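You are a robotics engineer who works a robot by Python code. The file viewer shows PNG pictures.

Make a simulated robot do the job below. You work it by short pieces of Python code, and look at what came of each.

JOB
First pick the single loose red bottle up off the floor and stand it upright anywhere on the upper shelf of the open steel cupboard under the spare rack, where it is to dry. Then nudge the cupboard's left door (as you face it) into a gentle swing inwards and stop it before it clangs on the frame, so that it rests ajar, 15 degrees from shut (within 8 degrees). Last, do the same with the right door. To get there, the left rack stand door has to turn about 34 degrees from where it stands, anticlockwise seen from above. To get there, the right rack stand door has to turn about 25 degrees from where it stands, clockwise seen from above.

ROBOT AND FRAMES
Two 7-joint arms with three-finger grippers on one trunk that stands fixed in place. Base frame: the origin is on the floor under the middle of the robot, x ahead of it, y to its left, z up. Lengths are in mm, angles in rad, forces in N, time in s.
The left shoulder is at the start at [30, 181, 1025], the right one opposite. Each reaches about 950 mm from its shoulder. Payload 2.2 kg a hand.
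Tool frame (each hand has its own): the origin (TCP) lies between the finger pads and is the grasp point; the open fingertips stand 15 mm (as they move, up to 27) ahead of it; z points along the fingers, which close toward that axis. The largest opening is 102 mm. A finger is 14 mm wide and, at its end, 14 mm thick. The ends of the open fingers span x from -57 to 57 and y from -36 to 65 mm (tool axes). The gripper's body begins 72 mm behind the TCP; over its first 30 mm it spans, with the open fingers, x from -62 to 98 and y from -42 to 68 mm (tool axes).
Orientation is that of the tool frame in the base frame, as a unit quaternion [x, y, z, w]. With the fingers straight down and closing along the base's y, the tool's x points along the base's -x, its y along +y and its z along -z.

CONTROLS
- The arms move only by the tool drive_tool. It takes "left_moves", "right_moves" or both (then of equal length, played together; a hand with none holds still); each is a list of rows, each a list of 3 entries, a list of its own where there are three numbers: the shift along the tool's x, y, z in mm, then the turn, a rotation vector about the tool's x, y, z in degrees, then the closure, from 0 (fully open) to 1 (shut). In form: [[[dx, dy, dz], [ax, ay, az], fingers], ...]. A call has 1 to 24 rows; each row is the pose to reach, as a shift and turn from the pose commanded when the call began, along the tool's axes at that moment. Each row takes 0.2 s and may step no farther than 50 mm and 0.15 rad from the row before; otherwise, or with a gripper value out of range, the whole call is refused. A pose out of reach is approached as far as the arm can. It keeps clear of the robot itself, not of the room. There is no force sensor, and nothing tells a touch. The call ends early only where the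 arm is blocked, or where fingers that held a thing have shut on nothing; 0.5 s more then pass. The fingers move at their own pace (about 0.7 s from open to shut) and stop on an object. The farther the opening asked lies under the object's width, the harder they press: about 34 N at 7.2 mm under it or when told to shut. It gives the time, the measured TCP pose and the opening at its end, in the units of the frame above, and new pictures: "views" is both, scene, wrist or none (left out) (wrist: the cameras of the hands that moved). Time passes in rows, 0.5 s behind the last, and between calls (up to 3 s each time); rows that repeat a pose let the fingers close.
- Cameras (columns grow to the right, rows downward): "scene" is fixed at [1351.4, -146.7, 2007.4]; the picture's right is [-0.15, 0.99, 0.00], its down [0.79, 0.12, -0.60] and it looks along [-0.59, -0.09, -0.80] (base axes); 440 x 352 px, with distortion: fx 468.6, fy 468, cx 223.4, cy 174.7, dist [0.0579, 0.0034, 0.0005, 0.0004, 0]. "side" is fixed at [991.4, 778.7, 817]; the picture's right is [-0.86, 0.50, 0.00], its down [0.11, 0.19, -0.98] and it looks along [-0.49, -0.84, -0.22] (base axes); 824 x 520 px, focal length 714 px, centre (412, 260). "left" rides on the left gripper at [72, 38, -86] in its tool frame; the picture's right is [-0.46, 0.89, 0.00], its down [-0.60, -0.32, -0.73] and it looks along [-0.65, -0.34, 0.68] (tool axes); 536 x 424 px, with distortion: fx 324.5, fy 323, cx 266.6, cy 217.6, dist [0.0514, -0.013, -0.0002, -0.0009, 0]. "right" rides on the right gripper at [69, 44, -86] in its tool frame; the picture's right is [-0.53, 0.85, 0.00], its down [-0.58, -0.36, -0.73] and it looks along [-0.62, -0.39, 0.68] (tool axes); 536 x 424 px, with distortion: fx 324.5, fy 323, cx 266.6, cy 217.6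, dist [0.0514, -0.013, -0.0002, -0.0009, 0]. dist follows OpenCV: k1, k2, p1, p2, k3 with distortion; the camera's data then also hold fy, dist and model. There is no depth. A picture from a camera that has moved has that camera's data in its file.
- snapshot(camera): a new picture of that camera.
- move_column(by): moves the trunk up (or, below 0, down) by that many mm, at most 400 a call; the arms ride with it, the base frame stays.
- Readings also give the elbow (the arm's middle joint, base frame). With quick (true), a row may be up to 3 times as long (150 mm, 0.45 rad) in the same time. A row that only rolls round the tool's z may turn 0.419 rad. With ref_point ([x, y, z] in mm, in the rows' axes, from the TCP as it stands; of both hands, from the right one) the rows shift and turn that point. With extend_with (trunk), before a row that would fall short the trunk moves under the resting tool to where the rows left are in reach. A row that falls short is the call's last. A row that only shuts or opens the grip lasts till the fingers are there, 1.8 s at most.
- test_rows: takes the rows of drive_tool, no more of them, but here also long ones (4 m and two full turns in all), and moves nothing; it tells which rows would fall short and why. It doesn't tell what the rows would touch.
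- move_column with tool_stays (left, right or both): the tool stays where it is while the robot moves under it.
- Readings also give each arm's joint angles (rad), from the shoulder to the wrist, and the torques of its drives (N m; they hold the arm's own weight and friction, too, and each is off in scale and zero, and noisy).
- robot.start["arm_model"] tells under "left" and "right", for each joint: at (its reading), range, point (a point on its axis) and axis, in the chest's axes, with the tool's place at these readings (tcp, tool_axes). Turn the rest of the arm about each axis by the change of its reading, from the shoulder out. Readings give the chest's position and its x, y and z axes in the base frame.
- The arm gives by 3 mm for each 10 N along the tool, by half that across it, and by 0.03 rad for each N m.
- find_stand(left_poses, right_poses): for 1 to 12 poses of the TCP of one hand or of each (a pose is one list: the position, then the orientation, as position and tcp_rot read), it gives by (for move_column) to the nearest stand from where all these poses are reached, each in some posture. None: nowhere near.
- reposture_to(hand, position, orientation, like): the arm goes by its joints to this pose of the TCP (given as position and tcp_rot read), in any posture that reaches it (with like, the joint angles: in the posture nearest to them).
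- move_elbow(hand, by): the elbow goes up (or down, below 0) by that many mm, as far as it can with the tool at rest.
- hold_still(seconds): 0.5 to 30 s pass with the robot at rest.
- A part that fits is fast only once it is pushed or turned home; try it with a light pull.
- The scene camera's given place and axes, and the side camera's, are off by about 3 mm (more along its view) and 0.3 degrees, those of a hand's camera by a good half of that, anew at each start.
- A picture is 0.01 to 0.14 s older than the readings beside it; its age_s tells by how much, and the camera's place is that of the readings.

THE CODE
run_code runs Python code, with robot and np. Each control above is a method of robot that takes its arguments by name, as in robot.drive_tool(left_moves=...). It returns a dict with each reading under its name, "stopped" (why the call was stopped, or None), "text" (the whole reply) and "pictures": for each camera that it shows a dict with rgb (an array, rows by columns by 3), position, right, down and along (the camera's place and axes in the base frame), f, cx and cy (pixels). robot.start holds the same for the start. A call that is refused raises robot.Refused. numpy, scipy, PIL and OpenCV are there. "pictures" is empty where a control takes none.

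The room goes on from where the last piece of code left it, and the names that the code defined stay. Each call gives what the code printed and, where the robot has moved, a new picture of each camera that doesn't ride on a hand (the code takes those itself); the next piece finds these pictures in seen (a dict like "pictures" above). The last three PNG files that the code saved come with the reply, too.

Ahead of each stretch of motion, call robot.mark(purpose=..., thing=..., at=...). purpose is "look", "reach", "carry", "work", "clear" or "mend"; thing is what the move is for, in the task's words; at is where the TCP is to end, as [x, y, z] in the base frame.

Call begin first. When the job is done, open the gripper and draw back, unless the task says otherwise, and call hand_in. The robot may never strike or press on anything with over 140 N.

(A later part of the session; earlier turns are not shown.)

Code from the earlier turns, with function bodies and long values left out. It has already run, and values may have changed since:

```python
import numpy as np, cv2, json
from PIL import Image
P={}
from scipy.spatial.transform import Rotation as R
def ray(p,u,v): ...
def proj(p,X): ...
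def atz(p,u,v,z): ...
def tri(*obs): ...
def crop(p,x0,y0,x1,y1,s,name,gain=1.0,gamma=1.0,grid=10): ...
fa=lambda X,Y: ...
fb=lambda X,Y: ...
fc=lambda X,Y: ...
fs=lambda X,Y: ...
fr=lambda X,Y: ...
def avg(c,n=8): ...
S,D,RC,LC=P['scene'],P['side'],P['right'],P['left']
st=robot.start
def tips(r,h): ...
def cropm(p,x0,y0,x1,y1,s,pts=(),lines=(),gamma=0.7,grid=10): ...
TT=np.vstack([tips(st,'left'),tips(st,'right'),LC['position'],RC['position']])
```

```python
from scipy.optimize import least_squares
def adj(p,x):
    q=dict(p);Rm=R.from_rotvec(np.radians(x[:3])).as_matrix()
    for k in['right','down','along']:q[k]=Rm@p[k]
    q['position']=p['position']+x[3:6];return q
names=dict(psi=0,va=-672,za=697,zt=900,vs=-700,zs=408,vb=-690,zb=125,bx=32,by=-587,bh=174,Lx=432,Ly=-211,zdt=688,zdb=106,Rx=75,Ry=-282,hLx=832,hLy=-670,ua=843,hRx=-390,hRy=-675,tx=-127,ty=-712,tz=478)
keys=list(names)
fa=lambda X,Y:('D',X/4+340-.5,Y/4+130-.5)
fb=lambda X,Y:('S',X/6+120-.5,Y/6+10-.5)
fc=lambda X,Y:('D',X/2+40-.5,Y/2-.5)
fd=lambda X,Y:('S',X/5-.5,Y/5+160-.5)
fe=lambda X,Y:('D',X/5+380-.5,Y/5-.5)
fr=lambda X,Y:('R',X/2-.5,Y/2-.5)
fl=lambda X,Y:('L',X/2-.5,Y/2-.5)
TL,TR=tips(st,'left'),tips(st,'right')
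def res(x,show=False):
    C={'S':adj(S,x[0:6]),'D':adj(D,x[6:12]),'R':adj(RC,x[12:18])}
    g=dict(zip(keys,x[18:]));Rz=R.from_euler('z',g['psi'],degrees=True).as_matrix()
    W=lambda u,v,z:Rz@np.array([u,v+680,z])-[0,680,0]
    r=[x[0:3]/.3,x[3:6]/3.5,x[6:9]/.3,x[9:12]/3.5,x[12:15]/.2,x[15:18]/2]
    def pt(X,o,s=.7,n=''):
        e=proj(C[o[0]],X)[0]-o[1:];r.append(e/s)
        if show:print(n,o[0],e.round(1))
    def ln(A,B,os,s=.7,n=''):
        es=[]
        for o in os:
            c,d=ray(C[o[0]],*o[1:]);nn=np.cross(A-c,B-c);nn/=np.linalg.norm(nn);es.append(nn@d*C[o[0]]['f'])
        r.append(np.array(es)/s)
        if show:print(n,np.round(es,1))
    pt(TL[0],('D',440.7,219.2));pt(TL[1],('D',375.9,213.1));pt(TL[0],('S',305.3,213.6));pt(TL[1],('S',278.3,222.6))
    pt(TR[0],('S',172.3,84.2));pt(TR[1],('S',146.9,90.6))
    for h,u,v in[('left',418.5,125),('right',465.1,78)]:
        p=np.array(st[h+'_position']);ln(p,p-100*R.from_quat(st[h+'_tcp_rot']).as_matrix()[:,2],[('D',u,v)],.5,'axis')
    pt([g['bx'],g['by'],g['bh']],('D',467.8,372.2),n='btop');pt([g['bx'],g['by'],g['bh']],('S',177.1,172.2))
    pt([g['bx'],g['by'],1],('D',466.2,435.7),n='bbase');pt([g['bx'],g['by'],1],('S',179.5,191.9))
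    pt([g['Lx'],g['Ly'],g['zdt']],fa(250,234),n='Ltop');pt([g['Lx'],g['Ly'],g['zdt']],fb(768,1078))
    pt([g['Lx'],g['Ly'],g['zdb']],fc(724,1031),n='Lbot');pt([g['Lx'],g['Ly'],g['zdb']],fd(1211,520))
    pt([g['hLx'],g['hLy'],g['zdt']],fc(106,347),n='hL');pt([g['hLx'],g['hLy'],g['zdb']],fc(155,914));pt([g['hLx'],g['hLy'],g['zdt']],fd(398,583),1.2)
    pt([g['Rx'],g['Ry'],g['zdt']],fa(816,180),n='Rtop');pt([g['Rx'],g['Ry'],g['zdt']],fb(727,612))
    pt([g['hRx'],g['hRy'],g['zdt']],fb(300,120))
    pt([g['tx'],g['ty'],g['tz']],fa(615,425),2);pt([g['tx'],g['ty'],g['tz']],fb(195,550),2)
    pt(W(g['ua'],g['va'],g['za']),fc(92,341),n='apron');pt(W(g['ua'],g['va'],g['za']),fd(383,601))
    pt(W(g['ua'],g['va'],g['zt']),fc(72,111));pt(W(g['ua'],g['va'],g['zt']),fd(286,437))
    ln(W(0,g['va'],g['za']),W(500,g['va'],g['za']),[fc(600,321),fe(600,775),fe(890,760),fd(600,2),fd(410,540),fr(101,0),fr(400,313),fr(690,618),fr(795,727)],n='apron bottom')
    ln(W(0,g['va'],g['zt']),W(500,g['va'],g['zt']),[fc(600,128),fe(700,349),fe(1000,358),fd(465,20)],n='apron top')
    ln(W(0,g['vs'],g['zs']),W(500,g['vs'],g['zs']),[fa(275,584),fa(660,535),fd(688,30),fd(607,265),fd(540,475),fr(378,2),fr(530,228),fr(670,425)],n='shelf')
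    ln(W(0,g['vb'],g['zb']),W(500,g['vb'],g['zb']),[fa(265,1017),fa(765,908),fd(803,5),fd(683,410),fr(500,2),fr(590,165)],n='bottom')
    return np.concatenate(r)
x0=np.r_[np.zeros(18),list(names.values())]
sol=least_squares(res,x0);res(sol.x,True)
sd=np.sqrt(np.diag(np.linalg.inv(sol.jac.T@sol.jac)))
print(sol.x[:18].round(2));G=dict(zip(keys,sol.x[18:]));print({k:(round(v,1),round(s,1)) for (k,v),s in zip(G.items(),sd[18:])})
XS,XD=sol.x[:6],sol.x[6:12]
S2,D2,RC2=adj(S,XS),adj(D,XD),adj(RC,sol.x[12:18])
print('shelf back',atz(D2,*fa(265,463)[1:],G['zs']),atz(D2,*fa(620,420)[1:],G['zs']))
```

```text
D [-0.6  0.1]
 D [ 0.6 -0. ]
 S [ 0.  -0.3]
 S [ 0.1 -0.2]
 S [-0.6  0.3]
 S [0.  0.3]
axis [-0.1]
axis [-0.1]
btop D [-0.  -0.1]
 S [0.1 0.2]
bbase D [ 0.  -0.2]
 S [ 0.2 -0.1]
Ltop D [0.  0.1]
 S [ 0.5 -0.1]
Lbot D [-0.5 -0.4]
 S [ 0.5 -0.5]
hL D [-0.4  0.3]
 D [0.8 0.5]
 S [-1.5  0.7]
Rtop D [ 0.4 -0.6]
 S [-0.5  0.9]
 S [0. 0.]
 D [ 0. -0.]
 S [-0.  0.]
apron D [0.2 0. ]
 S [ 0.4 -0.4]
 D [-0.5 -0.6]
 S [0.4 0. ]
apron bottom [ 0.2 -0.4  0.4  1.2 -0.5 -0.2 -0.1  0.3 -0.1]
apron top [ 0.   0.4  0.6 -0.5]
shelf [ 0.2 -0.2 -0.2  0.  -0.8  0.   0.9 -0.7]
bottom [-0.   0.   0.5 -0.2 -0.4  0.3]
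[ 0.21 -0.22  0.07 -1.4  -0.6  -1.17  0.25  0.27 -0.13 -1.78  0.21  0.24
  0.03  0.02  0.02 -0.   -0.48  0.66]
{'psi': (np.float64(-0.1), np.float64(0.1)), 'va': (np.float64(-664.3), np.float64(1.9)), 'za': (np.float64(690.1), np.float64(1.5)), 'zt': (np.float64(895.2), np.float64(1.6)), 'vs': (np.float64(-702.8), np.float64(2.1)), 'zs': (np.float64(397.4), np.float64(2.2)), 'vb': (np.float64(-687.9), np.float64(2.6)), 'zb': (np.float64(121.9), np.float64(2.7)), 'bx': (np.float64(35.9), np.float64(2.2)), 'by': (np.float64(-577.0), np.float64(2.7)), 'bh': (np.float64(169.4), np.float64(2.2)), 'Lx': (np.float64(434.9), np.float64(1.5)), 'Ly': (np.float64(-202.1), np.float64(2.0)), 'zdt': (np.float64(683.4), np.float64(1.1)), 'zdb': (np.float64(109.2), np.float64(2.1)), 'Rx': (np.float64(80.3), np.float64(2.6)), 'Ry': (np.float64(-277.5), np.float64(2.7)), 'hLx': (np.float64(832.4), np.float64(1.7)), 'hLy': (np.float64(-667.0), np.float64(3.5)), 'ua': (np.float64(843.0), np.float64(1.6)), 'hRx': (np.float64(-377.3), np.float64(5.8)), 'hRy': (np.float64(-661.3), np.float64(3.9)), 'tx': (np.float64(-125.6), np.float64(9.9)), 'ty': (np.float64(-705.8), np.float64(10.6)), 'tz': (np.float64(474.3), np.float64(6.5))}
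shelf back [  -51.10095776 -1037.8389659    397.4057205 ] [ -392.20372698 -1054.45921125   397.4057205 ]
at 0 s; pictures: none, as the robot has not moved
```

```python
from scipy.optimize import minimize
AM=st['arm_model']
def rod(a,t):
    K=np.array([[0,-a[2],a[1]],[a[2],0,-a[0]],[-a[1],a[0],0]]);return np.eye(3)+np.sin(t)*K+(1-np.cos(t))*K@K
MM={h:dict(at=np.array(AM[h]['at']),pt=np.array(AM[h]['point']),ax=np.array(AM[h]['axis'])/np.linalg.norm(AM[h]['axis'],axis=1)[:,None],tcp=np.array(AM[h]['tcp']),R=R.from_matrix(np.array(AM[h]['tool_axes']).T).as_matrix(),rng=np.array(AM[h]['range'])) for h in AM}
CA=np.array(st['chest axes']).T;CP=np.array(st['chest position'])
def fk(h,q,col=0):
    m=MM[h];Rm=CA.copy();t=CP+[0,0,col];J=[]
    for i in range(7):
        J.append(Rm@m['pt'][i]+t)
        Ri=rod(m['ax'][i],q[i]-m['at'][i]);t=t+Rm@(m['pt'][i]-Ri@m['pt'][i]);Rm=Rm@Ri
    return Rm@m['tcp']+t,Rm@m['R'],np.array(J)
for h in AM:
    p,Rm,J=fk(h,st[h+'_joint angles']);print(p-st[h+'_position'],J[3]-st[h+'_elbow'])
def sdbox(X,lo,hi):
    c=(np.array(lo)+hi)/2;e=(np.array(hi)-lo)/2;d=np.abs(X-c)-e
    return np.linalg.norm(np.maximum(d,0),axis=1)+np.minimum(d.max(1),0)
HR=np.array([-384,-668.]);HL=np.array([828,-668.])
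def sddoor(X,side,ang):
    a=np.radians(ang);s=1 if side=='R' else -1;H=HR if side=='R' else HL
    u=np.array([s*np.cos(a),np.sin(a)]);n=np.array([-s*np.sin(a),np.cos(a)])
    Y=np.c_[(X[:,:2]-H)@u,(X[:,:2]-H)@n,X[:,2]]
    return np.minimum(sdbox(Y,[0,-9,108],[609,9,684]),sdbox(Y,[552,9,475],[568,50,628]))
def obst(X,aL=49.3,aR=40.1):
    return dict(apron=sdbox(X,[-400,-1300,690],[843,-664,896]),rack=sdbox(X,[-400,-1300,890],[843,-680,1010]),rack2=sdbox(X,[-400,-1300,890],[843,-700,1400]),shelf=sdbox(X,[-390,-1100,380],[835,-703,397]),bottom=sdbox(X,[-390,-1100,100],[835,-686,122]),
      sideR=sdbox(X,[-395,-1100,100],[-370,-680,690]),sideL=sdbox(X,[815,-1100,100],[840,-680,690]),tape=sdbox(X,[-175,-745,397],[-85,-690,476]),Rdoor=sddoor(X,'R',aR),Ldoor=sddoor(X,'L',aL),floor=X[:,2])
def handsph(p,Rm,op=100,h='right'):
    L=[];rr=op/2+7;zt=15+12*np.sqrt(max(0,1-(op/102)**2))
    for z in(-160,-140):L.append([0,0,z,36])
    for z in(-122,-102,-82):
        for a in np.radians(np.arange(0,360,45)):L.append([31*np.cos(a),31*np.sin(a),z,13])
    for z in(-108,-88):
        for y in (-8,8):L.append([-49,y,z,15])
    L.append([76,48,-94,19] if h=='right' else [79,42,-94,19])
    for a in np.radians([90,210,330]):
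        c,s=np.cos(a),np.sin(a)
        for z in(zt-7,zt-22,zt-38):L.append([rr*c,rr*s,z,8.5])
        L.append([(rr+8)*c,(rr+8)*s,zt-50,9]);L.append([(rr+38)/2*c,(rr+38)/2*s,(zt-120)/2,9])
    L=np.array(L);return np.c_[L[:,:3]@Rm.T+p,L[:,3]]
def armsph(J):
    L=[]
    for a,b,r0,r1,n in[(1,2,55,55,8),(2,3,55,54,8),(3,4,54,48,6),(4,5,48,42,12)]:
        for t in np.linspace(0,1,n):L.append(np.r_[J[a]+(J[b]-J[a])*t,r0+(r1-r0)*t])
    return np.array(L)
def clear(h,q,col,op=100,**k):
    p,Rm,J=fk(h,q,col);Sp=np.vstack([armsph(J),np.r_[p-195*Rm[:,2],38],handsph(p,Rm,op,h)])
    return {n:(d-Sp[:,3]).min() for n,d in obst(Sp[:,:3],**k).items()}
def toolR(th,ph,roll):
    # th: tilt from down; ph: azimuth of the wrist from +y toward +x; roll 0: tool y (single finger) on top
    th,ph=np.radians([th,ph]);b=np.array([np.sin(ph),np.cos(ph),0])
    z=-b*np.sin(th)-np.array([0,0,np.cos(th)]);y=-b*np.cos(th)+np.array([0,0,np.sin(th)])
    return np.c_[np.cross(y,z),y,z]@rod([0,0,1],np.radians(roll))
def best(pt,th,roll,col,op,q0,ph0,zoff=0,fixph=False,marg=.03):
    rng=MM['right']['rng']
    def eq(x):
        p,Rm,J=fk('right',x[:7],col);Rt=toolR(th,x[7]*50,roll)
        return np.r_[(p+zoff*Rm[:,2]-pt)/200,R.from_matrix(Rt.T@Rm).as_rotvec()]
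    iq=lambda x:(np.array(list(clear('right',x[:7],col,op).values()))-x[8]*100)/100
    s=minimize(lambda x:-x[8],np.r_[q0,ph0/50,0],method='SLSQP',bounds=[(a+marg,b-marg) for a,b in rng]+[(ph0/50,ph0/50) if fixph else (-4,4),(-2,2)],constraints=[dict(type='eq',fun=eq),dict(type='ineq',fun=iq)],options=dict(maxiter=60))
    c=clear('right',s.x[:7],col,op)
    return s.x[:7],s.x[7]*50,np.abs(eq(s.x)).max(),sorted([(round(v),k) for k,v in c.items()])[:3]
import time;t0=time.time()
for z,zoff,roll in[(156,8,0),(110,3,90)]:
  for th in[0,30,40,45,50,55,60]:
    q,ph,e,c=best(np.array([36,-577,z]),th,roll,-109,80,[1.6,1.7,.4,.6,0,0,0],40,zoff)
    print('pick',z,th,q.round(2),round(ph),round(e,4),c)
print(time.time()-t0)
```

```text
[-1.73708866  1.42541527  1.38797449] [1.88499    1.38519907 0.45449867]
[-3.14111437  1.8914455   1.81867383] [-1.77858987  2.0568712  -0.38590857]
pick 156 0 [ 1.56  1.54  0.19  0.96 -0.04  0.1   0.64] -56 0.0 [(78, 'Rdoor'), (78, 'apron'), (79, 'bottom')]
pick 156 30 [ 1.37  1.59  0.29  0.93  1.13 -0.59  1.53] 52 0.0 [(80, 'Rdoor'), (80, 'bottom'), (114, 'shelf')]
pick 156 40 [ 1.32  1.7   0.22  0.9   1.12 -0.78  1.54] 50 0.0 [(65, 'Rdoor'), (79, 'bottom'), (125, 'shelf')]
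pick 156 45 [ 1.3   1.75  0.23  0.85  1.08 -0.88  1.54] 46 0.0 [(54, 'Rdoor'), (80, 'bottom'), (126, 'floor')]
pick 156 50 [ 1.29  1.81  0.24  0.79  1.03 -0.97  1.54] 43 0.0 [(41, 'Rdoor'), (81, 'bottom'), (125, 'floor')]
pick 156 55 [ 1.29  1.87  0.25  0.72  0.95 -1.05  1.53] 38 0.0 [(26, 'Rdoor'), (82, 'bottom'), (124, 'floor')]
pick 156 60 [ 1.31  1.93  0.27  0.63  0.83 -1.13  1.53] 32 0.0 [(7, 'Rdoor'), (84, 'bottom'), (123, 'floor')]
pick 110 0 [ 1.56  1.78  0.1   0.68 -0.02  0.22 -1.04] 119 0.0 [(25, 'Rdoor'), (56, 'bottom'), (89, 'floor')]
pick 110 30 [ 1.4   1.84  0.12  0.79 -2.13  0.54 -0.14] 42 0.0 [(30, 'Rdoor'), (54, 'bottom'), (70, 'floor')]
pick 110 40 [ 1.37  1.92 -0.2   1.26  0.65 -0.83 -2.97] 31 0.1563 [(38, 'Rdoor'), (86, 'bottom'), (100, 'floor')]
pick 110 45 [ 1.79  2.03  0.1   0.55 -1.13 -0.79 -2.94] -45 0.0 [(-60, 'Rdoor'), (61, 'bottom'), (64, 'floor')]
pick 110 50 [ 1.72  2.02  0.52  0.06 -0.71 -0.75 -2.93] -25 0.0 [(-55, 'Rdoor'), (62, 'floor'), (72, 'bottom')]
pick 110 55 [ 1.74  2.03  0.5   0.14 -0.7  -0.87 -2.97] -24 0.0712 [(-56, 'Rdoor'), (67, 'floor'), (86, 'bottom')]
pick 110 60 [ 1.76  2.03  0.54  0.19 -0.48 -0.96 -2.97] -18 0.1886 [(-43, 'Rdoor'), (68, 'floor'), (108, 'bottom')]
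5.2119646072387695
at 0 s; pictures: none, as the robot has not moved
```

```python
for th in[40,45,50]:
    q,ph,e,c=best(np.array([36,-577,115]),th,-90,-109,80,[1.3,1.8,.24,.8,1,-1,0],40,3)
    print('pick neck',th,q.round(2),round(ph),round(e,4),c)
for z,zoff,roll,ths in[(156,8,0,[50,55,60,65,70]),(115,3,-90,[40,45,50,55])]:
  for th in ths:
   for x in [100,250]:
    q,ph,e,c=best(np.array([x,-735,397+z+5]),th,roll,-109,45,[1.3,1.3,.5,1.3,0,-1,1.5+np.radians(roll)],0,zoff)
    print('place',z,th,x,q.round(2),round(ph),round(e,4),c)
```

```text
pick neck 40 [ 1.37  1.89  0.18  0.71  0.9  -0.74 -0.09] 37 0.0 [(18, 'Rdoor'), (66, 'bottom'), (71, 'floor')]
pick neck 45 [ 1.37  1.93  0.21  0.64  0.8  -0.82 -0.08] 32 0.0 [(5, 'Rdoor'), (68, 'bottom'), (69, 'floor')]
pick neck 50 [ 1.38  2.    0.22  0.57  0.68 -0.9  -0.07] 26 0.0 [(-12, 'Rdoor'), (67, 'floor'), (71, 'bottom')]
place 156 50 100 [ 1.48  0.13  1.09  1.37 -0.08 -0.68  1.55] -10 0.0 [(11, 'apron'), (109, 'rack'), (129, 'rack2')]
place 156 50 250 [ 1.27  0.24  1.01  1.29 -0.15 -0.59  1.49] -27 0.0 [(11, 'apron'), (98, 'rack'), (118, 'rack2')]
place 156 55 100 [ 1.41  0.17  1.11  1.36  0.18 -0.82  1.47] -1 0.0 [(15, 'apron'), (118, 'rack'), (134, 'shelf')]
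place 156 55 250 [ 1.31  0.26  1.03  1.28 -0.33 -0.71  1.56] -33 0.0 [(19, 'apron'), (100, 'rack'), (119, 'rack2')]
place 156 60 100 [ 1.41  0.22  1.12  1.36  0.16 -0.95  1.49] -2 0.0 [(20, 'apron'), (122, 'rack'), (134, 'shelf')]
place 156 60 250 [ 1.35  0.3   1.04  1.26 -0.42 -0.83  1.58] -35 0.0 [(28, 'apron'), (101, 'rack'), (121, 'rack2')]
place 156 65 100 [ 1.71  0.35  1.02  1.27 -0.89 -1.07  1.74] -39 0.0 [(37, 'apron'), (95, 'Rdoor'), (98, 'rack')]
place 156 65 250 [ 1.38  0.35  1.04  1.23 -0.53 -0.95  1.61] -39 0.0 [(37, 'apron'), (100, 'rack'), (120, 'rack2')]
place 156 70 100 [ 1.75  0.41  1.04  1.16 -1.   -1.17  1.77] -44 0.0 [(46, 'apron'), (85, 'Rdoor'), (98, 'rack')]
place 156 70 250 [ 1.43  0.41  1.04  1.18 -0.66 -1.06  1.64] -44 0.0 [(46, 'apron'), (97, 'rack'), (116, 'rack2')]
place 115 40 100 [ 1.42  0.3   0.94  1.34  0.28 -0.5  -0.17] 0 0.0 [(22, 'apron'), (83, 'shelf'), (86, 'rack')]
place 115 40 250 [ 1.12  0.5   0.72  1.31  0.82 -0.54 -0.5 ] 0 0.0 [(22, 'apron'), (83, 'shelf'), (86, 'rack')]
place 115 45 100 [ 1.41  0.33  0.94  1.36  0.24 -0.63 -0.13] 0 0.0 [(37, 'apron'), (82, 'shelf'), (93, 'rack')]
place 115 45 250 [ 1.11  0.48  0.82  1.27  0.73 -0.64 -0.42] 0 0.0 [(37, 'apron'), (82, 'shelf'), (98, 'rack')]
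place 115 50 100 [ 1.39  0.34  0.98  1.34  0.3  -0.76 -0.13] 3 0.0 [(49, 'apron'), (82, 'shelf'), (101, 'rack')]
place 115 50 250 [ 1.14  0.46  0.9   1.25  0.51 -0.73 -0.31] -6 0.0 [(49, 'apron'), (82, 'shelf'), (106, 'rack')]
place 115 55 100 [ 1.39  0.38  1.    1.33  0.29 -0.89 -0.1 ] 3 0.0 [(54, 'apron'), (82, 'shelf'), (105, 'rack')]
place 115 55 250 [ 1.13  0.49  0.91  1.23  0.49 -0.85 -0.27] -5 0.0 [(54, 'apron'), (82, 'shelf'), (113, 'rack')]
at 0 s; pictures: none, as the robot has not moved
```

```python
from scipy.spatial.transform import Slerp
def ik(h,p,Rt,col,q0,j3=None):
    rng=MM[h]['rng'];q0=np.array(q0,float)
    def f(q):
        a,b,_=fk(h,q,col)
        return np.r_[a-p,200*R.from_matrix(Rt.T@b).as_rotvec(),1.0*(q-q0),0 if j3 is None else 100*(q[2]-j3)]
    s=least_squares(f,np.clip(q0,rng[:,0]+1e-3,rng[:,1]-1e-3),bounds=(rng[:,0],rng[:,1]));return s.x,np.linalg.norm(s.fun[:6])
top=lambda c,n=3:sorted([(round(v),k) for k,v in c.items()])[:n]
for roll in(0,-120,120):
    q,ph,e,c=best(np.array([170,-745,397+157+3]),53,roll,-109,50,[1.3,.3,1,1.3,0,-1,np.clip(1.5+np.radians(roll if roll<100 else -240),-3,3)],0,8,fixph=True);print('place',roll,q.round(2),ph,round(e,4),c)
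CAP=np.array([36,-577,157.])
for ph in(25,35,45):
    Rg=toolR(53,ph,-120);pg=CAP-8*Rg[:,2]
    for j3 in(-.2,0,.25,.5,.7):
        q,e=ik('right',pg,Rg,-109,[1.3,1.8,.25,.75,1,-1,-.5],j3);print(ph,q.round(2),round(e,1),top(clear('right',q,-109)))
def rows_from(p0,R0,poses):
    return [[(R0.T@(np.array(p)-p0)).round(2).tolist(),np.degrees(R.from_matrix(R0.T@Rm).as_rotvec()).round(3).tolist(),float(g)] for p,Rm,g in poses]
Rg=toolR(53,40,-120);pg=CAP-8*Rg[:,2]
p0=np.array(st['right_position']);R0=R.from_quat(st['right_tcp_rot']).as_matrix()
print(np.degrees(R.from_matrix(Rg@R0.T).as_rotvec()))
r=robot.test_rows(right_moves=rows_from(p0,R0,[(pg+[0,0,109],Rg,0)]));print(r)
print(robot.find_stand(right_poses=[list(pg)+list(R.from_matrix(Rg).as_quat())]))
```

```text
place 0 [ 1.25  0.28  0.96  1.37  0.44 -0.78  1.34] 0.0 0.0 [(14, 'apron'), (106, 'rack'), (126, 'rack2')]
place -120 [ 1.25  0.29  0.95  1.38  0.44 -0.78 -0.75] 0.0 0.0 [(11, 'apron'), (105, 'rack'), (125, 'rack2')]
place 120 [ 1.25  0.28  0.96  1.37  0.44 -0.78 -2.85] 0.0 0.0 [(18, 'apron'), (106, 'rack'), (126, 'rack2')]
25 [ 1.37  2.03 -0.2   1.16  0.6  -1.12 -0.46] 0.0 [(13, 'Rdoor'), (94, 'bottom'), (124, 'floor')]
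25 [ 1.37  1.93  0.    1.05  0.6  -1.11 -0.47] 0.0 [(22, 'Rdoor'), (94, 'bottom'), (124, 'floor')]
25 [ 1.37  1.82  0.25  0.88  0.61 -1.09 -0.49] 0.0 [(27, 'Rdoor'), (94, 'bottom'), (124, 'floor')]
25 [ 1.37  1.74  0.5   0.65  0.63 -1.04 -0.52] 0.0 [(24, 'Rdoor'), (94, 'bottom'), (124, 'floor')]
25 [ 1.37  1.69  0.7   0.43  0.66 -0.98 -0.58] 0.0 [(10, 'Rdoor'), (94, 'bottom'), (124, 'floor')]
35 [ 1.31  2.03 -0.2   1.09  0.84 -1.07 -0.49] 0.0 [(18, 'Rdoor'), (85, 'bottom'), (124, 'floor')]
35 [ 1.31  1.93  0.    0.98  0.84 -1.06 -0.49] 0.0 [(26, 'Rdoor'), (85, 'bottom'), (124, 'floor')]
35 [ 1.31  1.83  0.25  0.8   0.86 -1.04 -0.52] 0.0 [(32, 'Rdoor'), (85, 'bottom'), (124, 'floor')]
35 [ 1.31  1.75  0.5   0.56  0.89 -1.   -0.58] 0.0 [(26, 'Rdoor'), (85, 'bottom'), (124, 'floor')]
35 [ 1.31  1.72  0.7   0.31  0.93 -0.95 -0.66] 0.0 [(10, 'Rdoor'), (85, 'bottom'), (124, 'floor')]
45 [ 1.27  2.04 -0.2   0.99  1.08 -1.03 -0.55] 0.0 [(19, 'Rdoor'), (77, 'bottom'), (124, 'floor')]
45 [ 1.27  1.95  0.    0.88  1.09 -1.02 -0.56] 0.0 [(27, 'Rdoor'), (77, 'bottom'), (124, 'floor')]
45 [ 1.27  1.85  0.25  0.69  1.11 -1.01 -0.6 ] 0.0 [(32, 'Rdoor'), (77, 'bottom'), (124, 'floor')]
45 [ 1.27  1.78  0.5   0.43  1.15 -0.97 -0.68] 0.0 [(23, 'Rdoor'), (77, 'bottom'), (124, 'floor')]
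45 [ 1.27  1.8   0.7   0.09  1.24 -0.93 -0.82] 0.0 [(-2, 'Rdoor'), (77, 'bottom'), (124, 'floor')]
[-59.15462979 -10.44672993 -92.07084892]
{'stopped': None, 'text': 'every row is in reach', 'every row is in reach': '', 'pictures': {}}
{'stopped': None, 'text': 'by: -100.0', 'by': -100.0, 'pictures': {}}
at 0 s; pictures: scene, side
```

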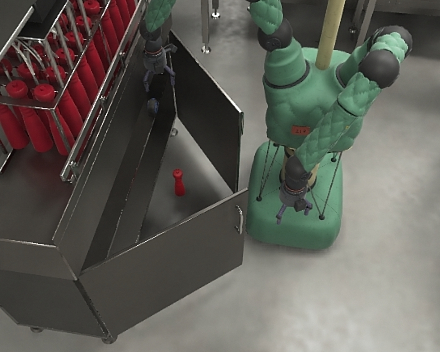

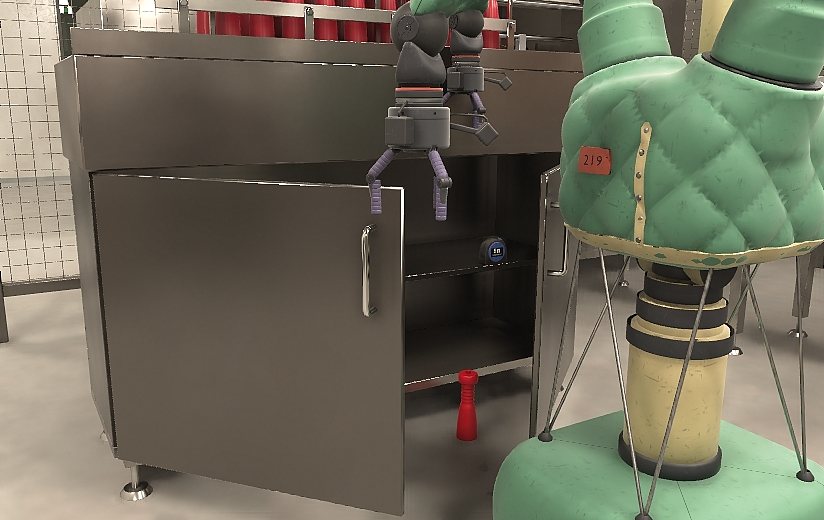

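```python
TH=53;ROLL=120
Rg=toolR(TH,38,ROLL);pg=CAP-6*Rg[:,2]
qg,e=ik('right',pg,Rg,-109,[1.3,1.8,.25,.75,1,-1,-2.6],.25);print(qg.round(2),e,top(clear('right',qg,-109),4))
qs=np.array(st['right_joint angles'])
R1=toolR(TH,30,ROLL);p1=pg+[25,15,150+109]
q1,e=ik('right',p1,R1,0,qg,.35);print(q1.round(2),e,top(clear('right',q1,0),4),top(clear('right',q1,-109),4))
def ease(n,a=.25):
    t=np.linspace(0,1,2001);v=np.minimum(1,np.minimum(t,1-t)/a);s=np.cumsum(v);s/=s[-1];return np.interp(np.arange(1,n+1)/n,t,s)
for s in ease(13):
    q=qs+(q1-qs)*s;p,Rm,J=fk('right',q,0);print(round(s,2),p.round(),J[5].round(),top(clear('right',q,0)))
# hand camera in tool frame
def camtool(p,r,h):
    Rm=R.from_quat(r[h+'_tcp_rot']).as_matrix();return dict(position=Rm.T@(p['position']-r[h+'_position']),**{k:Rm.T@p[k] for k in['right','down','along']})
CT=camtool(RC,st,'right')
def camat(p,Rm):
    q=dict(RC);q['position']=p+Rm@CT['position']
    for k in['right','down','along']:q[k]=Rm@CT[k]
    return q
for p,Rm in[(p1,R1),(p1-[0,0,109],R1),(pg+[0,0,60],Rg),(pg,Rg)]:
    print(proj(camat(p,Rm),[CAP,[36,-577,0]]).round(), proj(D2,p).round())
```

```text
[ 1.3   1.84  0.25  0.76  0.93 -1.02 -2.64] 0.0005114624831384595 [(31, 'Rdoor'), (81, 'bottom'), (123, 'floor'), (181, 'shelf')]
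[ 1.24  1.34  0.35  1.49  0.76 -1.27 -2.4 ] 0.006907659339144002 [(85, 'Rdoor'), (111, 'apron'), (116, 'shelf'), (127, 'rack')] [(85, 'Rdoor'), (104, 'shelf'), (111, 'apron'), (157, 'rack')]
0.02 [  41. -612.  760.] [  39. -609.  989.] [(9, 'apron'), (27, 'rack'), (46, 'rack2')]
0.06 [  52. -624.  739.] [  46. -611.  967.] [(-1, 'apron'), (27, 'rack'), (46, 'rack2')]
0.14 [  68. -641.  704.] [  57. -613.  930.] [(-18, 'apron'), (25, 'rack'), (45, 'rack2')]
0.24 [  85. -658.  659.] [  72. -610.  882.] [(-20, 'apron'), (28, 'rack'), (48, 'rack2')]
0.35 [  97. -668.  615.] [  88. -601.  833.] [(-23, 'apron'), (43, 'rack'), (63, 'rack2')]
0.45 [ 104. -671.  573.] [ 103. -586.  785.] [(-3, 'apron'), (57, 'rack'), (77, 'rack2')]
0.55 [ 105. -666.  533.] [ 118. -564.  737.] [(30, 'apron'), (63, 'rack'), (83, 'rack2')]
0.65 [ 102. -653.  497.] [ 131. -536.  691.] [(58, 'apron'), (71, 'rack'), (88, 'shelf')]
0.76 [  94. -632.  466.] [ 142. -502.  647.] [(67, 'shelf'), (69, 'apron'), (86, 'rack')]
0.86 [  83. -606.  442.] [ 150. -463.  607.] [(75, 'shelf'), (89, 'apron'), (104, 'rack')]
0.94 [  73. -580.  428.] [ 154. -429.  578.] [(97, 'shelf'), (101, 'apron'), (104, 'Rdoor')]
0.98 [  66. -564.  421.] [ 155. -408.  562.] [(90, 'Rdoor'), (108, 'apron'), (111, 'shelf')]
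1.0 [  64. -558.  420.] [ 155. -400.  557.] [(85, 'Rdoor'), (111, 'apron'), (116, 'shelf')]
[[464. 120.]
 [504. 121.]] [[465. 276.]]
[[415. 118.]
 [479. 120.]] [[464. 321.]]
[[354. 173.]
 [456. 154.]] [[468. 353.]]
[[270. 188.]
 [428. 159.]] [[468. 376.]]
at 0 s; pictures: none, as the robot has not moved
```

```python
def bez(Pts,s):
    Pts=np.array(Pts,float)
    while len(Pts)>1:Pts=Pts[:-1]*(1-s)+Pts[1:]*s
    return Pts[0]
def check(h,poses,q,col,op=100,**k):
    for p,Rm,g in poses:
        q,e=ik(h,p,Rm,col,q);print(np.round(p),q.round(2),round(e,1),top(clear(h,q,col,op,**k)))
    return q
def steps(p0,R0,poses):
    a=[(p0,R0,0)]+list(poses)
    return max(np.linalg.norm(np.array(y[0])-x[0]) for x,y in zip(a,a[1:])),max(R.from_matrix(x[1].T@y[1]).magnitude() for x,y in zip(a,a[1:]))
R1=toolR(TH,22,ROLL)
poses=[]
for s in ease(14):
    # tilt in the arm's plane first, then swing the azimuth
    th=TH*s;ph=-8+30*s**2.5
    poses.append((bez([p0,[50,-560,690],[65,-558,540],p1],s),toolR(th,ph,172+(ROLL-172)*s),0))
print(np.degrees(R.from_matrix(R0.T@toolR(0,-8,172)).magnitude()),np.degrees(R.from_matrix(R0.T@toolR(0,-8,188)).magnitude()))
poses=[(bez([p0,[50,-560,690],[65,-558,540],p1],s),toolR(TH*s,-8+30*s**2.5,188+(ROLL-188)*s),0) for s in ease(14)]
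q=check('right',poses,qs,0);print(steps(p0,R0,poses))
print(robot.test_rows(right_moves=rows_from(p0,R0,poses))['text'])
```

```text
15.886229775918624 0.19847820387380377
[  41. -607.  762.] [ 1.54  0.07  0.44  1.85 -0.02  0.42 -1.55] 0.0 [(14, 'apron'), (31, 'rack'), (51, 'rack2')]
[  42. -602.  752.] [ 1.54  0.06  0.46  1.88 -0.01  0.34 -1.6 ] 0.0 [(19, 'apron'), (42, 'rack'), (62, 'rack2')]
[  44. -593.  734.] [ 1.54  0.06  0.51  1.92  0.01  0.19 -1.7 ] 0.0 [(26, 'apron'), (64, 'rack'), (82, 'rack2')]
[  47. -584.  708.] [ 1.54  0.17  0.42  2.05 -0.2  -0.04 -1.59] 0.1 [(31, 'apron'), (94, 'rack'), (111, 'rack2')]
[  50. -576.  677.] [ 1.53  0.21  0.51  2.05 -0.03 -0.25 -1.84] 0.0 [(37, 'apron'), (112, 'Rdoor'), (123, 'rack')]
[  53. -570.  644.] [ 1.52  0.28  0.58  2.02  0.   -0.47 -1.96] 0.0 [(48, 'apron'), (92, 'Rdoor'), (132, 'rack')]
[  56. -565.  609.] [ 1.51  0.38  0.66  1.96  0.04 -0.67 -2.06] 0.0 [(60, 'apron'), (82, 'Rdoor'), (124, 'rack')]
[  59. -562.  573.] [ 1.48  0.5   0.72  1.87  0.1  -0.85 -2.14] 0.0 [(81, 'Rdoor'), (82, 'apron'), (120, 'rack')]
[  61. -560.  537.] [ 1.45  0.64  0.76  1.75  0.17 -1.01 -2.22] 0.0 [(61, 'Rdoor'), (110, 'apron'), (117, 'rack')]
[  63. -559.  500.] [ 1.41  0.79  0.78  1.62  0.27 -1.13 -2.29] 0.0 [(53, 'Rdoor'), (113, 'apron'), (116, 'rack')]
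[  64. -558.  465.] [ 1.36  0.95  0.77  1.48  0.39 -1.21 -2.36] 0.0 [(55, 'Rdoor'), (116, 'apron'), (125, 'rack')]
[  64. -558.  439.] [ 1.32  1.07  0.74  1.37  0.5  -1.25 -2.42] 0.0 [(61, 'Rdoor'), (121, 'apron'), (122, 'shelf')]
[  64. -558.  425.] [ 1.3   1.15  0.72  1.3   0.57 -1.27 -2.46] 0.0 [(66, 'Rdoor'), (116, 'shelf'), (127, 'apron')]
[  64. -558.  420.] [ 1.29  1.17  0.71  1.28  0.6  -1.27 -2.47] 0.0 [(68, 'Rdoor'), (114, 'shelf'), (130, 'apron')]
(np.float64(36.819747411581325), 0.13178480171419701)
every row is in reach
at 0 s; pictures: scene, side
```

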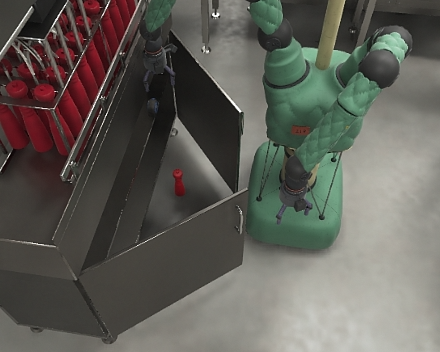

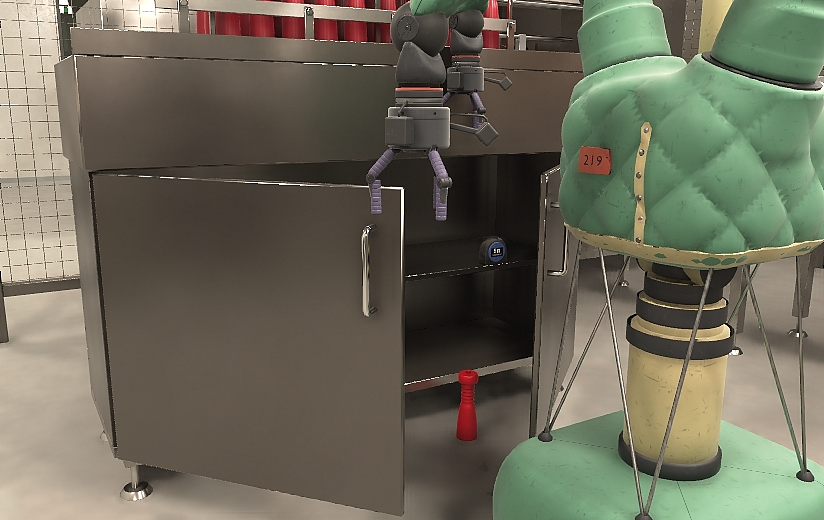

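```python
CMD={h:(np.array(st[h+'_position']),R.from_quat(st[h+'_tcp_rot']).as_matrix()) for h in('left','right')}
def pose(r,h='right'):return np.array(r[h+'_position']),R.from_quat(r[h+'_tcp_rot']).as_matrix()
def colof(r):return r['chest position'][2]-CP[2]
def report(r,h='right',**k):
    p,Rm=pose(r,h);print('stopped',r['stopped'],'t',r['time_s'],'p',p,'err',(p-CMD[h][0]).round(1),np.degrees(R.from_matrix(Rm@CMD[h][1].T).as_rotvec()).round(2),'open',r[h+'_opening'])
    print('q',r[h+'_joint angles'],'tau',r[h+'_joint torques'],'col',round(colof(r),1),r['trunk travel left (down, up)'],top(clear(h,r[h+'_joint angles'],colof(r),r[h+'_opening'],**k)))
def go(h,poses,views='wrist',**k):
    global last
    kw={h+'_moves':rows_from(*CMD[h],poses)}
    if views:kw['views']=views
    last=robot.drive_tool(**kw);CMD[h]=(np.array(poses[-1][0],float),poses[-1][1]);report(last,h,**k)
    if last['stopped']:print(last['text']);CMD[h]=pose(last,h)
    return last
robot.mark(purpose='reach',thing='loose red bottle',at=pg.round().tolist())
r1=go('right',poses);print(r1['text'])
W1=r1['pictures']['right']
Image.fromarray(cropm(W1,0,0,536,424,2,[[36,-577,169],[36,-577,0]],[np.linspace([-300,-703,397],[200,-703,397],20),np.linspace([-300,-688,122],[200,-688,122],20)],grid=20)).save('a.png')
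```

```text
stopped None t 5.8 p [  62.5 -558.1  422.1] err [-1.5  0.1  2.5] [ 0.19 -0.03 -0.26] open 99.9
q [1.293, 1.309, 0.405, 1.515, 0.585, -1.326, -2.426] tau [-2.35, -17.51, -5.61, 2.58, 0.26, -1.06, 0.0] col -0.3 [-109.0, 431.0] [(67, 'Rdoor'), (108, 'apron'), (115, 'shelf')]
time_s: 5.8
left_position: [490.9, -58.3, 681.4]
left_tcp_rot: [0.001, 1.0, 0.0, -0.002]
left_opening: 100.2
left_joint angles: [-0.384, 0.977, 0.279, 1.546, -0.632, 0.565, 0.958]
left_joint torques: [-5.28, -14.78, -9.77, -4.52, 0.12, 0.11, 0.16]
left_elbow: [350.0, 101.8, 1189.6]
right_position: [62.5, -558.1, 422.1]
right_tcp_rot: [-0.29, 0.848, -0.335, -0.293]
right_opening: 99.9
right_joint angles: [1.293, 1.309, 0.405, 1.515, 0.585, -1.326, -2.426]
right_joint torques: [-2.35, -17.51, -5.61, 2.58, 0.26, -1.06, 0.0]
right_elbow: [128.4, -504.4, 890.6]
right joints allow a turn about the tool's z of: [5.411, -0.524]
trunk travel left (down, up): [-109.0, 431.0]
chest position: [1.9, -2.4, 1022.8]
chest axes: [[1.0, 0.0, -0.0024], [0.0, 1.0, 0.0021], [0.0024, -0.0021, 1.0]]
at 6 s; pictures: scene, side, a.png
```

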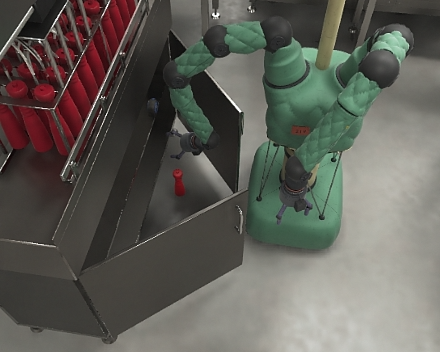

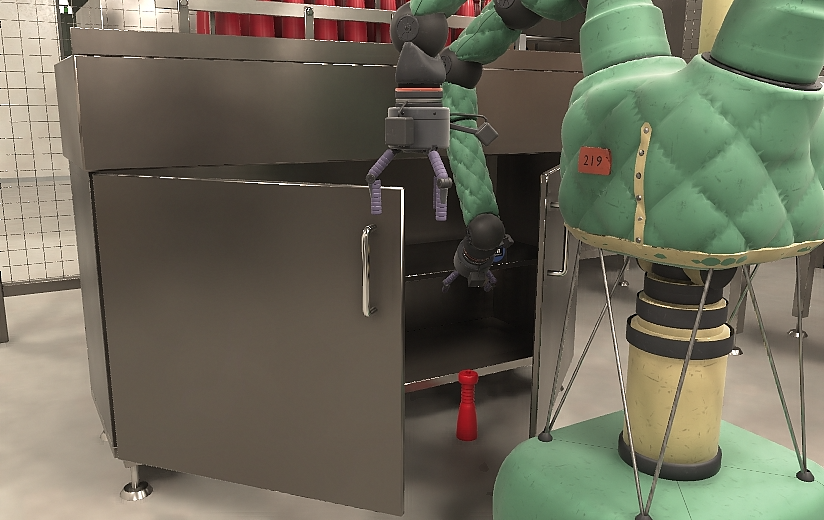

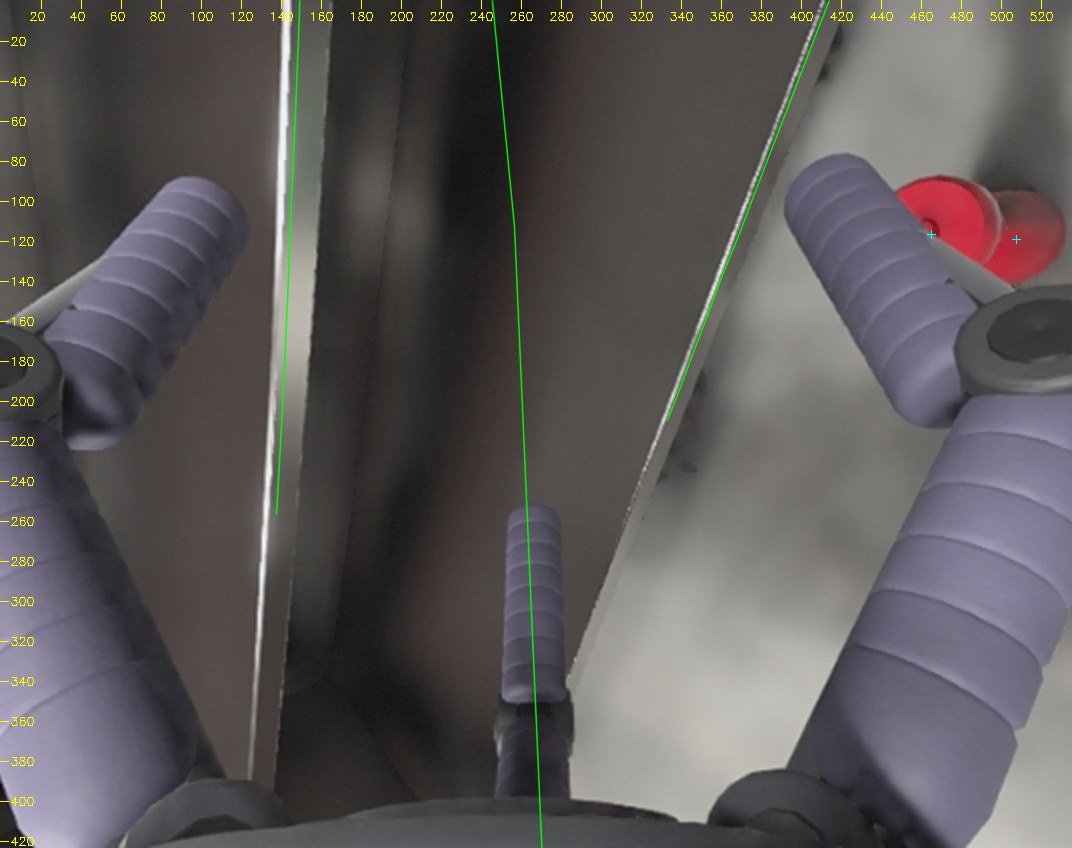

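```python
def column(by,**k):
    global last
    z0=last['chest position'][2]
    last=robot.move_column(by=by,**k);dz=last['chest position'][2]-z0
    for h in CMD:
        if k.get('tool_stays') not in(h,'both'):CMD[h]=(CMD[h][0]+[0,0,dz],CMD[h][1])
    report(last);return last
r2=column(-109)
W2=avg('right',4)
Image.fromarray(cropm(W2,0,0,536,424,2,[[36,-577,169],[36,-577,0]],[np.linspace([-20,-688,122],[500,-688,122],20)],grid=20)).save('a.png')
Image.fromarray(np.hstack([cropm(W1,430,70,536,160,6,[[36,-577,169],[36,-577,0]],gamma=1),cropm(W2,360,50,536,185,4,[[36,-577,169],[36,-577,0]],gamma=1)])).save('b.png')
```

```text
stopped None t 7.9 p [  63.3 -556.2  312.6] err [-0.7  2.   1. ] [ 0.19 -0.03 -0.26] open 99.9
q [1.292, 1.316, 0.387, 1.532, 0.586, -1.33, -2.423] tau [-1.75, -16.57, -5.99, 2.07, 0.18, -0.93, -0.05] col -108.3 [0.0, 540.0] [(67, 'Rdoor'), (100, 'shelf'), (107, 'apron')]
at 8 s; pictures: scene, side, a.png, b.png
```

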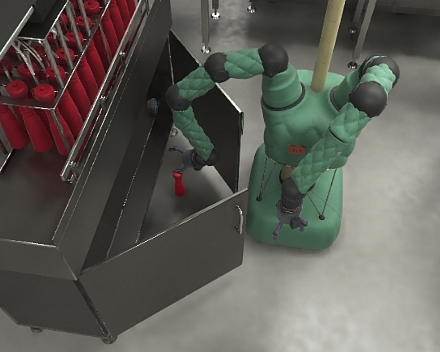

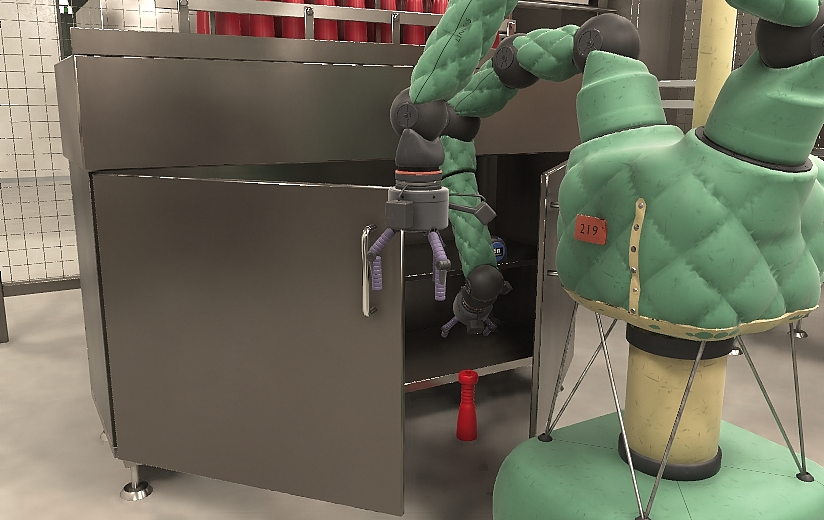

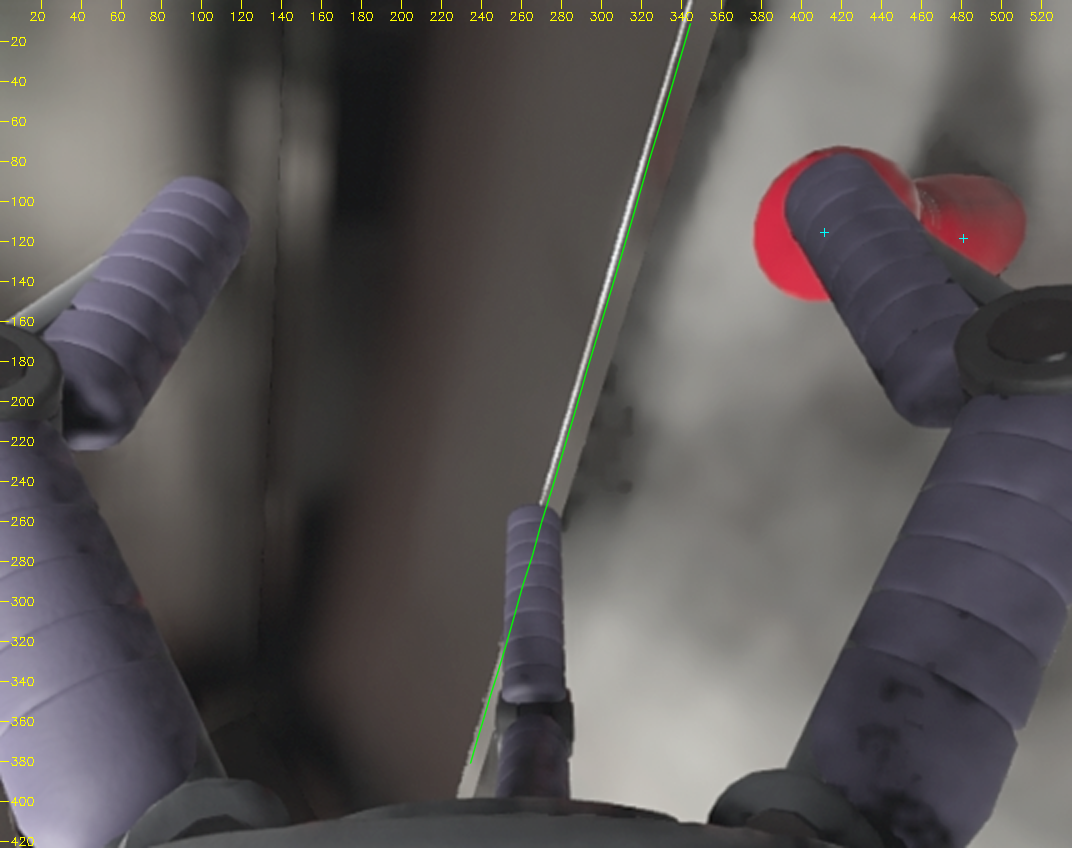

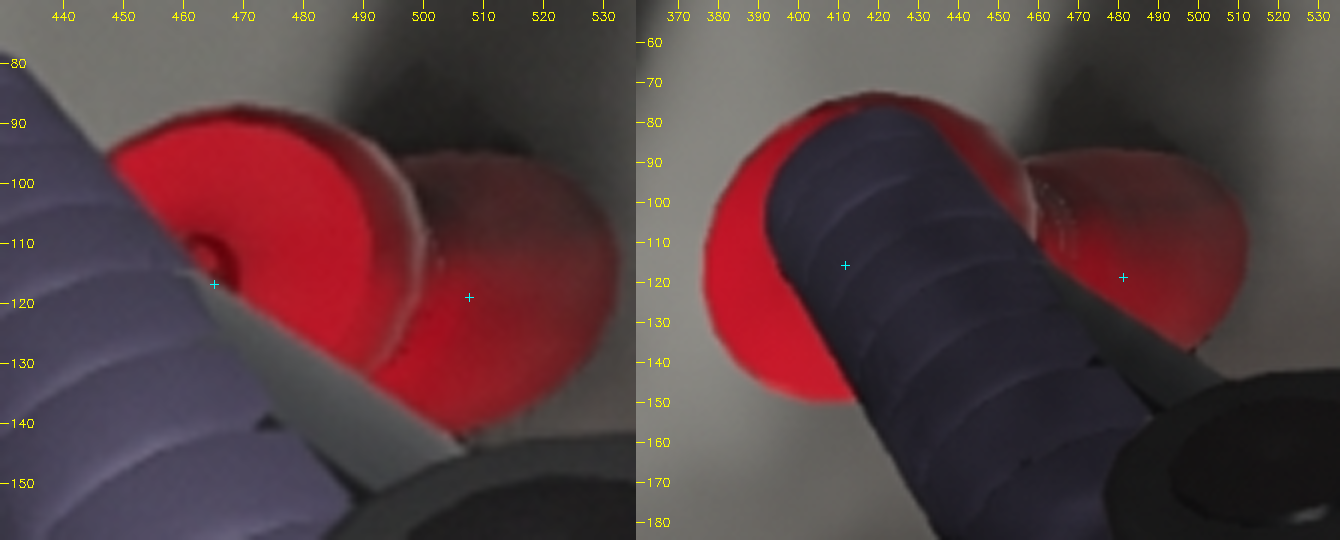

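```python
def raysd(p,u,v,base,axis,sdf):
    o,d=ray(p,u,v);t0=(base+axis*100-o)@d;T=t0+np.arange(-140,140,.5);X=o+T[:,None]*d-base
    z=X@axis;rr=np.linalg.norm(X-z[:,None]*axis,axis=1);return sdf(rr,z).min()
def rcyl(Rr,z0,z1,rho):
    def f(rr,z):
        d=np.c_[rr-(Rr-rho),np.abs(z-(z0+z1)/2)-((z1-z0)/2-rho)];return np.linalg.norm(np.maximum(d,0),axis=1)+np.minimum(d.max(1),0)-rho
    return f
g1=lambda X,Y:(W1,X/6+430-.5,Y/6+70-.5);g2=lambda X,Y:(W2,(X-636)/4+360-.5,Y/4+50-.5);g3=lambda X,Y:(D2,X/12+445-.5,Y/12+360-.5)
capo=[g1(110,153),g1(170,117),g1(240,104),g1(320,120),g1(395,178),g1(424,260),g1(405,335),g1(370,372),g2(875,92),g2(800,112),g2(735,172),g2(703,265),g2(735,362),g2(815,401),g2(850,400),g2(960,110),g2(1020,165),g2(1036,215)]
caps=[g3(161,205),g3(399,212),g3(280,116),g3(280,292),g3(185,268),g3(372,270)]
baso=[g1(617,270),g1(580,180),g1(580,365),g1(480,430),g2(1248,240),g2(1215,170),g2(1215,330)]
def rf(x):
    b=np.array([x[0],x[1],0]);a=np.array([0,0,1.])
    return [raysd(*o,b,a,rcyl(x[2],x[3],x[4],x[5]))/.5 for o in capo]+[raysd(*o,b,a,rcyl(x[2],x[3],x[4],x[5]))/2.5 for o in caps]+[raysd(*o,b,a,rcyl(x[6],0,15,3))/1.5 for o in baso]+[(x[5]-6)/2,(x[4]-x[3]-24)/1.5]
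s=least_squares(rf,[38,-577,24,145,169,6,26],diff_step=1e-3);print(s.x.round(1),s.fun.round(1))
print(atz(*g1(207,262),174))
CAP=np.array([s.x[0],s.x[1],(s.x[3]+s.x[4])/2])
Rg=toolR(TH,36,ROLL);up=toolR(TH,36,0)[:,1]
pg=CAP-2*Rg[:,2]-1.5*up
for j3 in(.1,.25,.4,.55):
    q,e=ik('right',pg,Rg,-108.3,qg,j3);print(q.round(2),round(e,1),top(clear('right',q,-108.3)))
print(pg,fk('right',last['right_joint angles'],-108.3)[0]-last['right_position'])
```

```text
[  35.3 -579.9   23.7  146.   170.2    3.8   27.1] [-1.2 -0.8 -1.3 -2.1 -3.7 -1.2  1.1  0.2  2.5  2.1  0.7 -0.6 -0.5 -0.
  0.1  2.4  1.1  1.  -0.4  0.9 -0.7 -0.1 -0.3  0.  -1.3 -1.  -0.   1.2
  0.   0.7  0.4 -1.1  0.1]
[  33.17795777 -578.07727221  174.        ]
[ 1.32  1.91  0.1   0.86  0.87 -1.03 -2.63] 0.0 [(25, 'Rdoor'), (78, 'bottom'), (121, 'floor')]
[ 1.32  1.85  0.25  0.74  0.88 -1.02 -2.65] 0.0 [(27, 'Rdoor'), (78, 'bottom'), (121, 'floor')]
[ 1.32  1.8   0.4   0.6   0.9  -0.99 -2.68] 0.0 [(24, 'Rdoor'), (78, 'bottom'), (121, 'floor')]
[ 1.32  1.77  0.55  0.43  0.93 -0.96 -2.73] 0.0 [(17, 'Rdoor'), (78, 'bottom'), (121, 'floor')]
[  36.77929766 -577.83495791  158.11433734] [-1.73415853 -1.33522027  3.79276091]
at 8 s; pictures: none, as the robot has not moved
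```

```python
CAP=np.array([35,-579.3,158.]);Rg=toolR(TH,37,ROLL);up=toolR(TH,37,0)[:,1]
pg=CAP-4*Rg[:,2]-1.2*up
pa=CMD['right'][0]
poses=[(bez([pa,pa+[0,0,-60],pg-25*Rg[:,2]+[0,0,25],pg],s),toolR(TH,22+15*min(1,s*1.1),ROLL),0) for s in ease(10,.35)]
check('right',poses,last['right_joint angles'],-108.3);print(steps(*CMD['right'],poses))
t=robot.test_rows(right_moves=rows_from(*CMD['right'],poses))['text'];print(t)
if t.startswith('every'):
    r3=go('right',poses)
    W3=avg('right',4);D3=adj(avg('side',4),XD)
    Image.fromarray(cropm(W3,0,0,536,424,2,[CAP+[0,0,12],CAP*[1,1,0],pose(r3)[0]],grid=20)).save('a.png')
    Image.fromarray(cropm(D3,420,300,530,450,7,tips(r3,'right'))).save('b.png')
```

```text
[  64. -558.  308.] [ 1.29  1.34  0.38  1.5   0.6  -1.32 -2.43] 0.0 [(69, 'Rdoor'), (102, 'shelf'), (110, 'apron')]
[  64. -558.  296.] [ 1.28  1.38  0.36  1.46  0.62 -1.3  -2.44] 0.0 [(72, 'Rdoor'), (106, 'shelf'), (115, 'apron')]
[  62. -559.  277.] [ 1.28  1.44  0.34  1.39  0.65 -1.27 -2.44] 0.0 [(77, 'Rdoor'), (115, 'shelf'), (122, 'apron')]
[  59. -559.  252.] [ 1.28  1.52  0.31  1.3   0.7  -1.23 -2.46] 0.0 [(82, 'Rdoor'), (129, 'shelf'), (132, 'apron')]
[  55. -561.  228.] [ 1.28  1.6   0.27  1.2   0.74 -1.19 -2.48] 0.0 [(81, 'Rdoor'), (124, 'bottom'), (143, 'apron')]
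[  50. -564.  205.] [ 1.29  1.69  0.23  1.1   0.79 -1.14 -2.51] 0.0 [(71, 'Rdoor'), (107, 'bottom'), (155, 'apron')]
[  45. -568.  185.] [ 1.3   1.78  0.18  1.    0.85 -1.09 -2.55] 0.0 [(53, 'Rdoor'), (94, 'bottom'), (147, 'floor')]
[  41. -572.  170.] [ 1.3   1.84  0.14  0.92  0.89 -1.06 -2.59] 0.0 [(39, 'Rdoor'), (85, 'bottom'), (133, 'floor')]
[  38. -575.  162.] [ 1.31  1.88  0.12  0.87  0.89 -1.04 -2.62] 0.0 [(30, 'Rdoor'), (80, 'bottom'), (125, 'floor')]
[  37. -576.  159.] [ 1.31  1.9   0.11  0.86  0.9  -1.03 -2.63] 0.0 [(27, 'Rdoor'), (79, 'bottom'), (122, 'floor')]
(np.float64(24.852124846673103), 0.04430451178139455)
every row is in reach
stopped None t 10.5 p [  35.8 -574.8  159.2] err [-1.6  1.4 -0.2] [-0.17 -0.25  0.22] open 99.9
q [1.318, 1.866, 0.143, 0.873, 0.874, -1.044, -2.601] tau [-1.52, -15.06, -7.04, -0.37, -0.03, -0.91, -0.07] col -108.4 [0.0, 540.0] [(32, 'Rdoor'), (80, 'bottom'), (126, 'floor')]
at 11 s; pictures: scene, side, a.png, b.png
```

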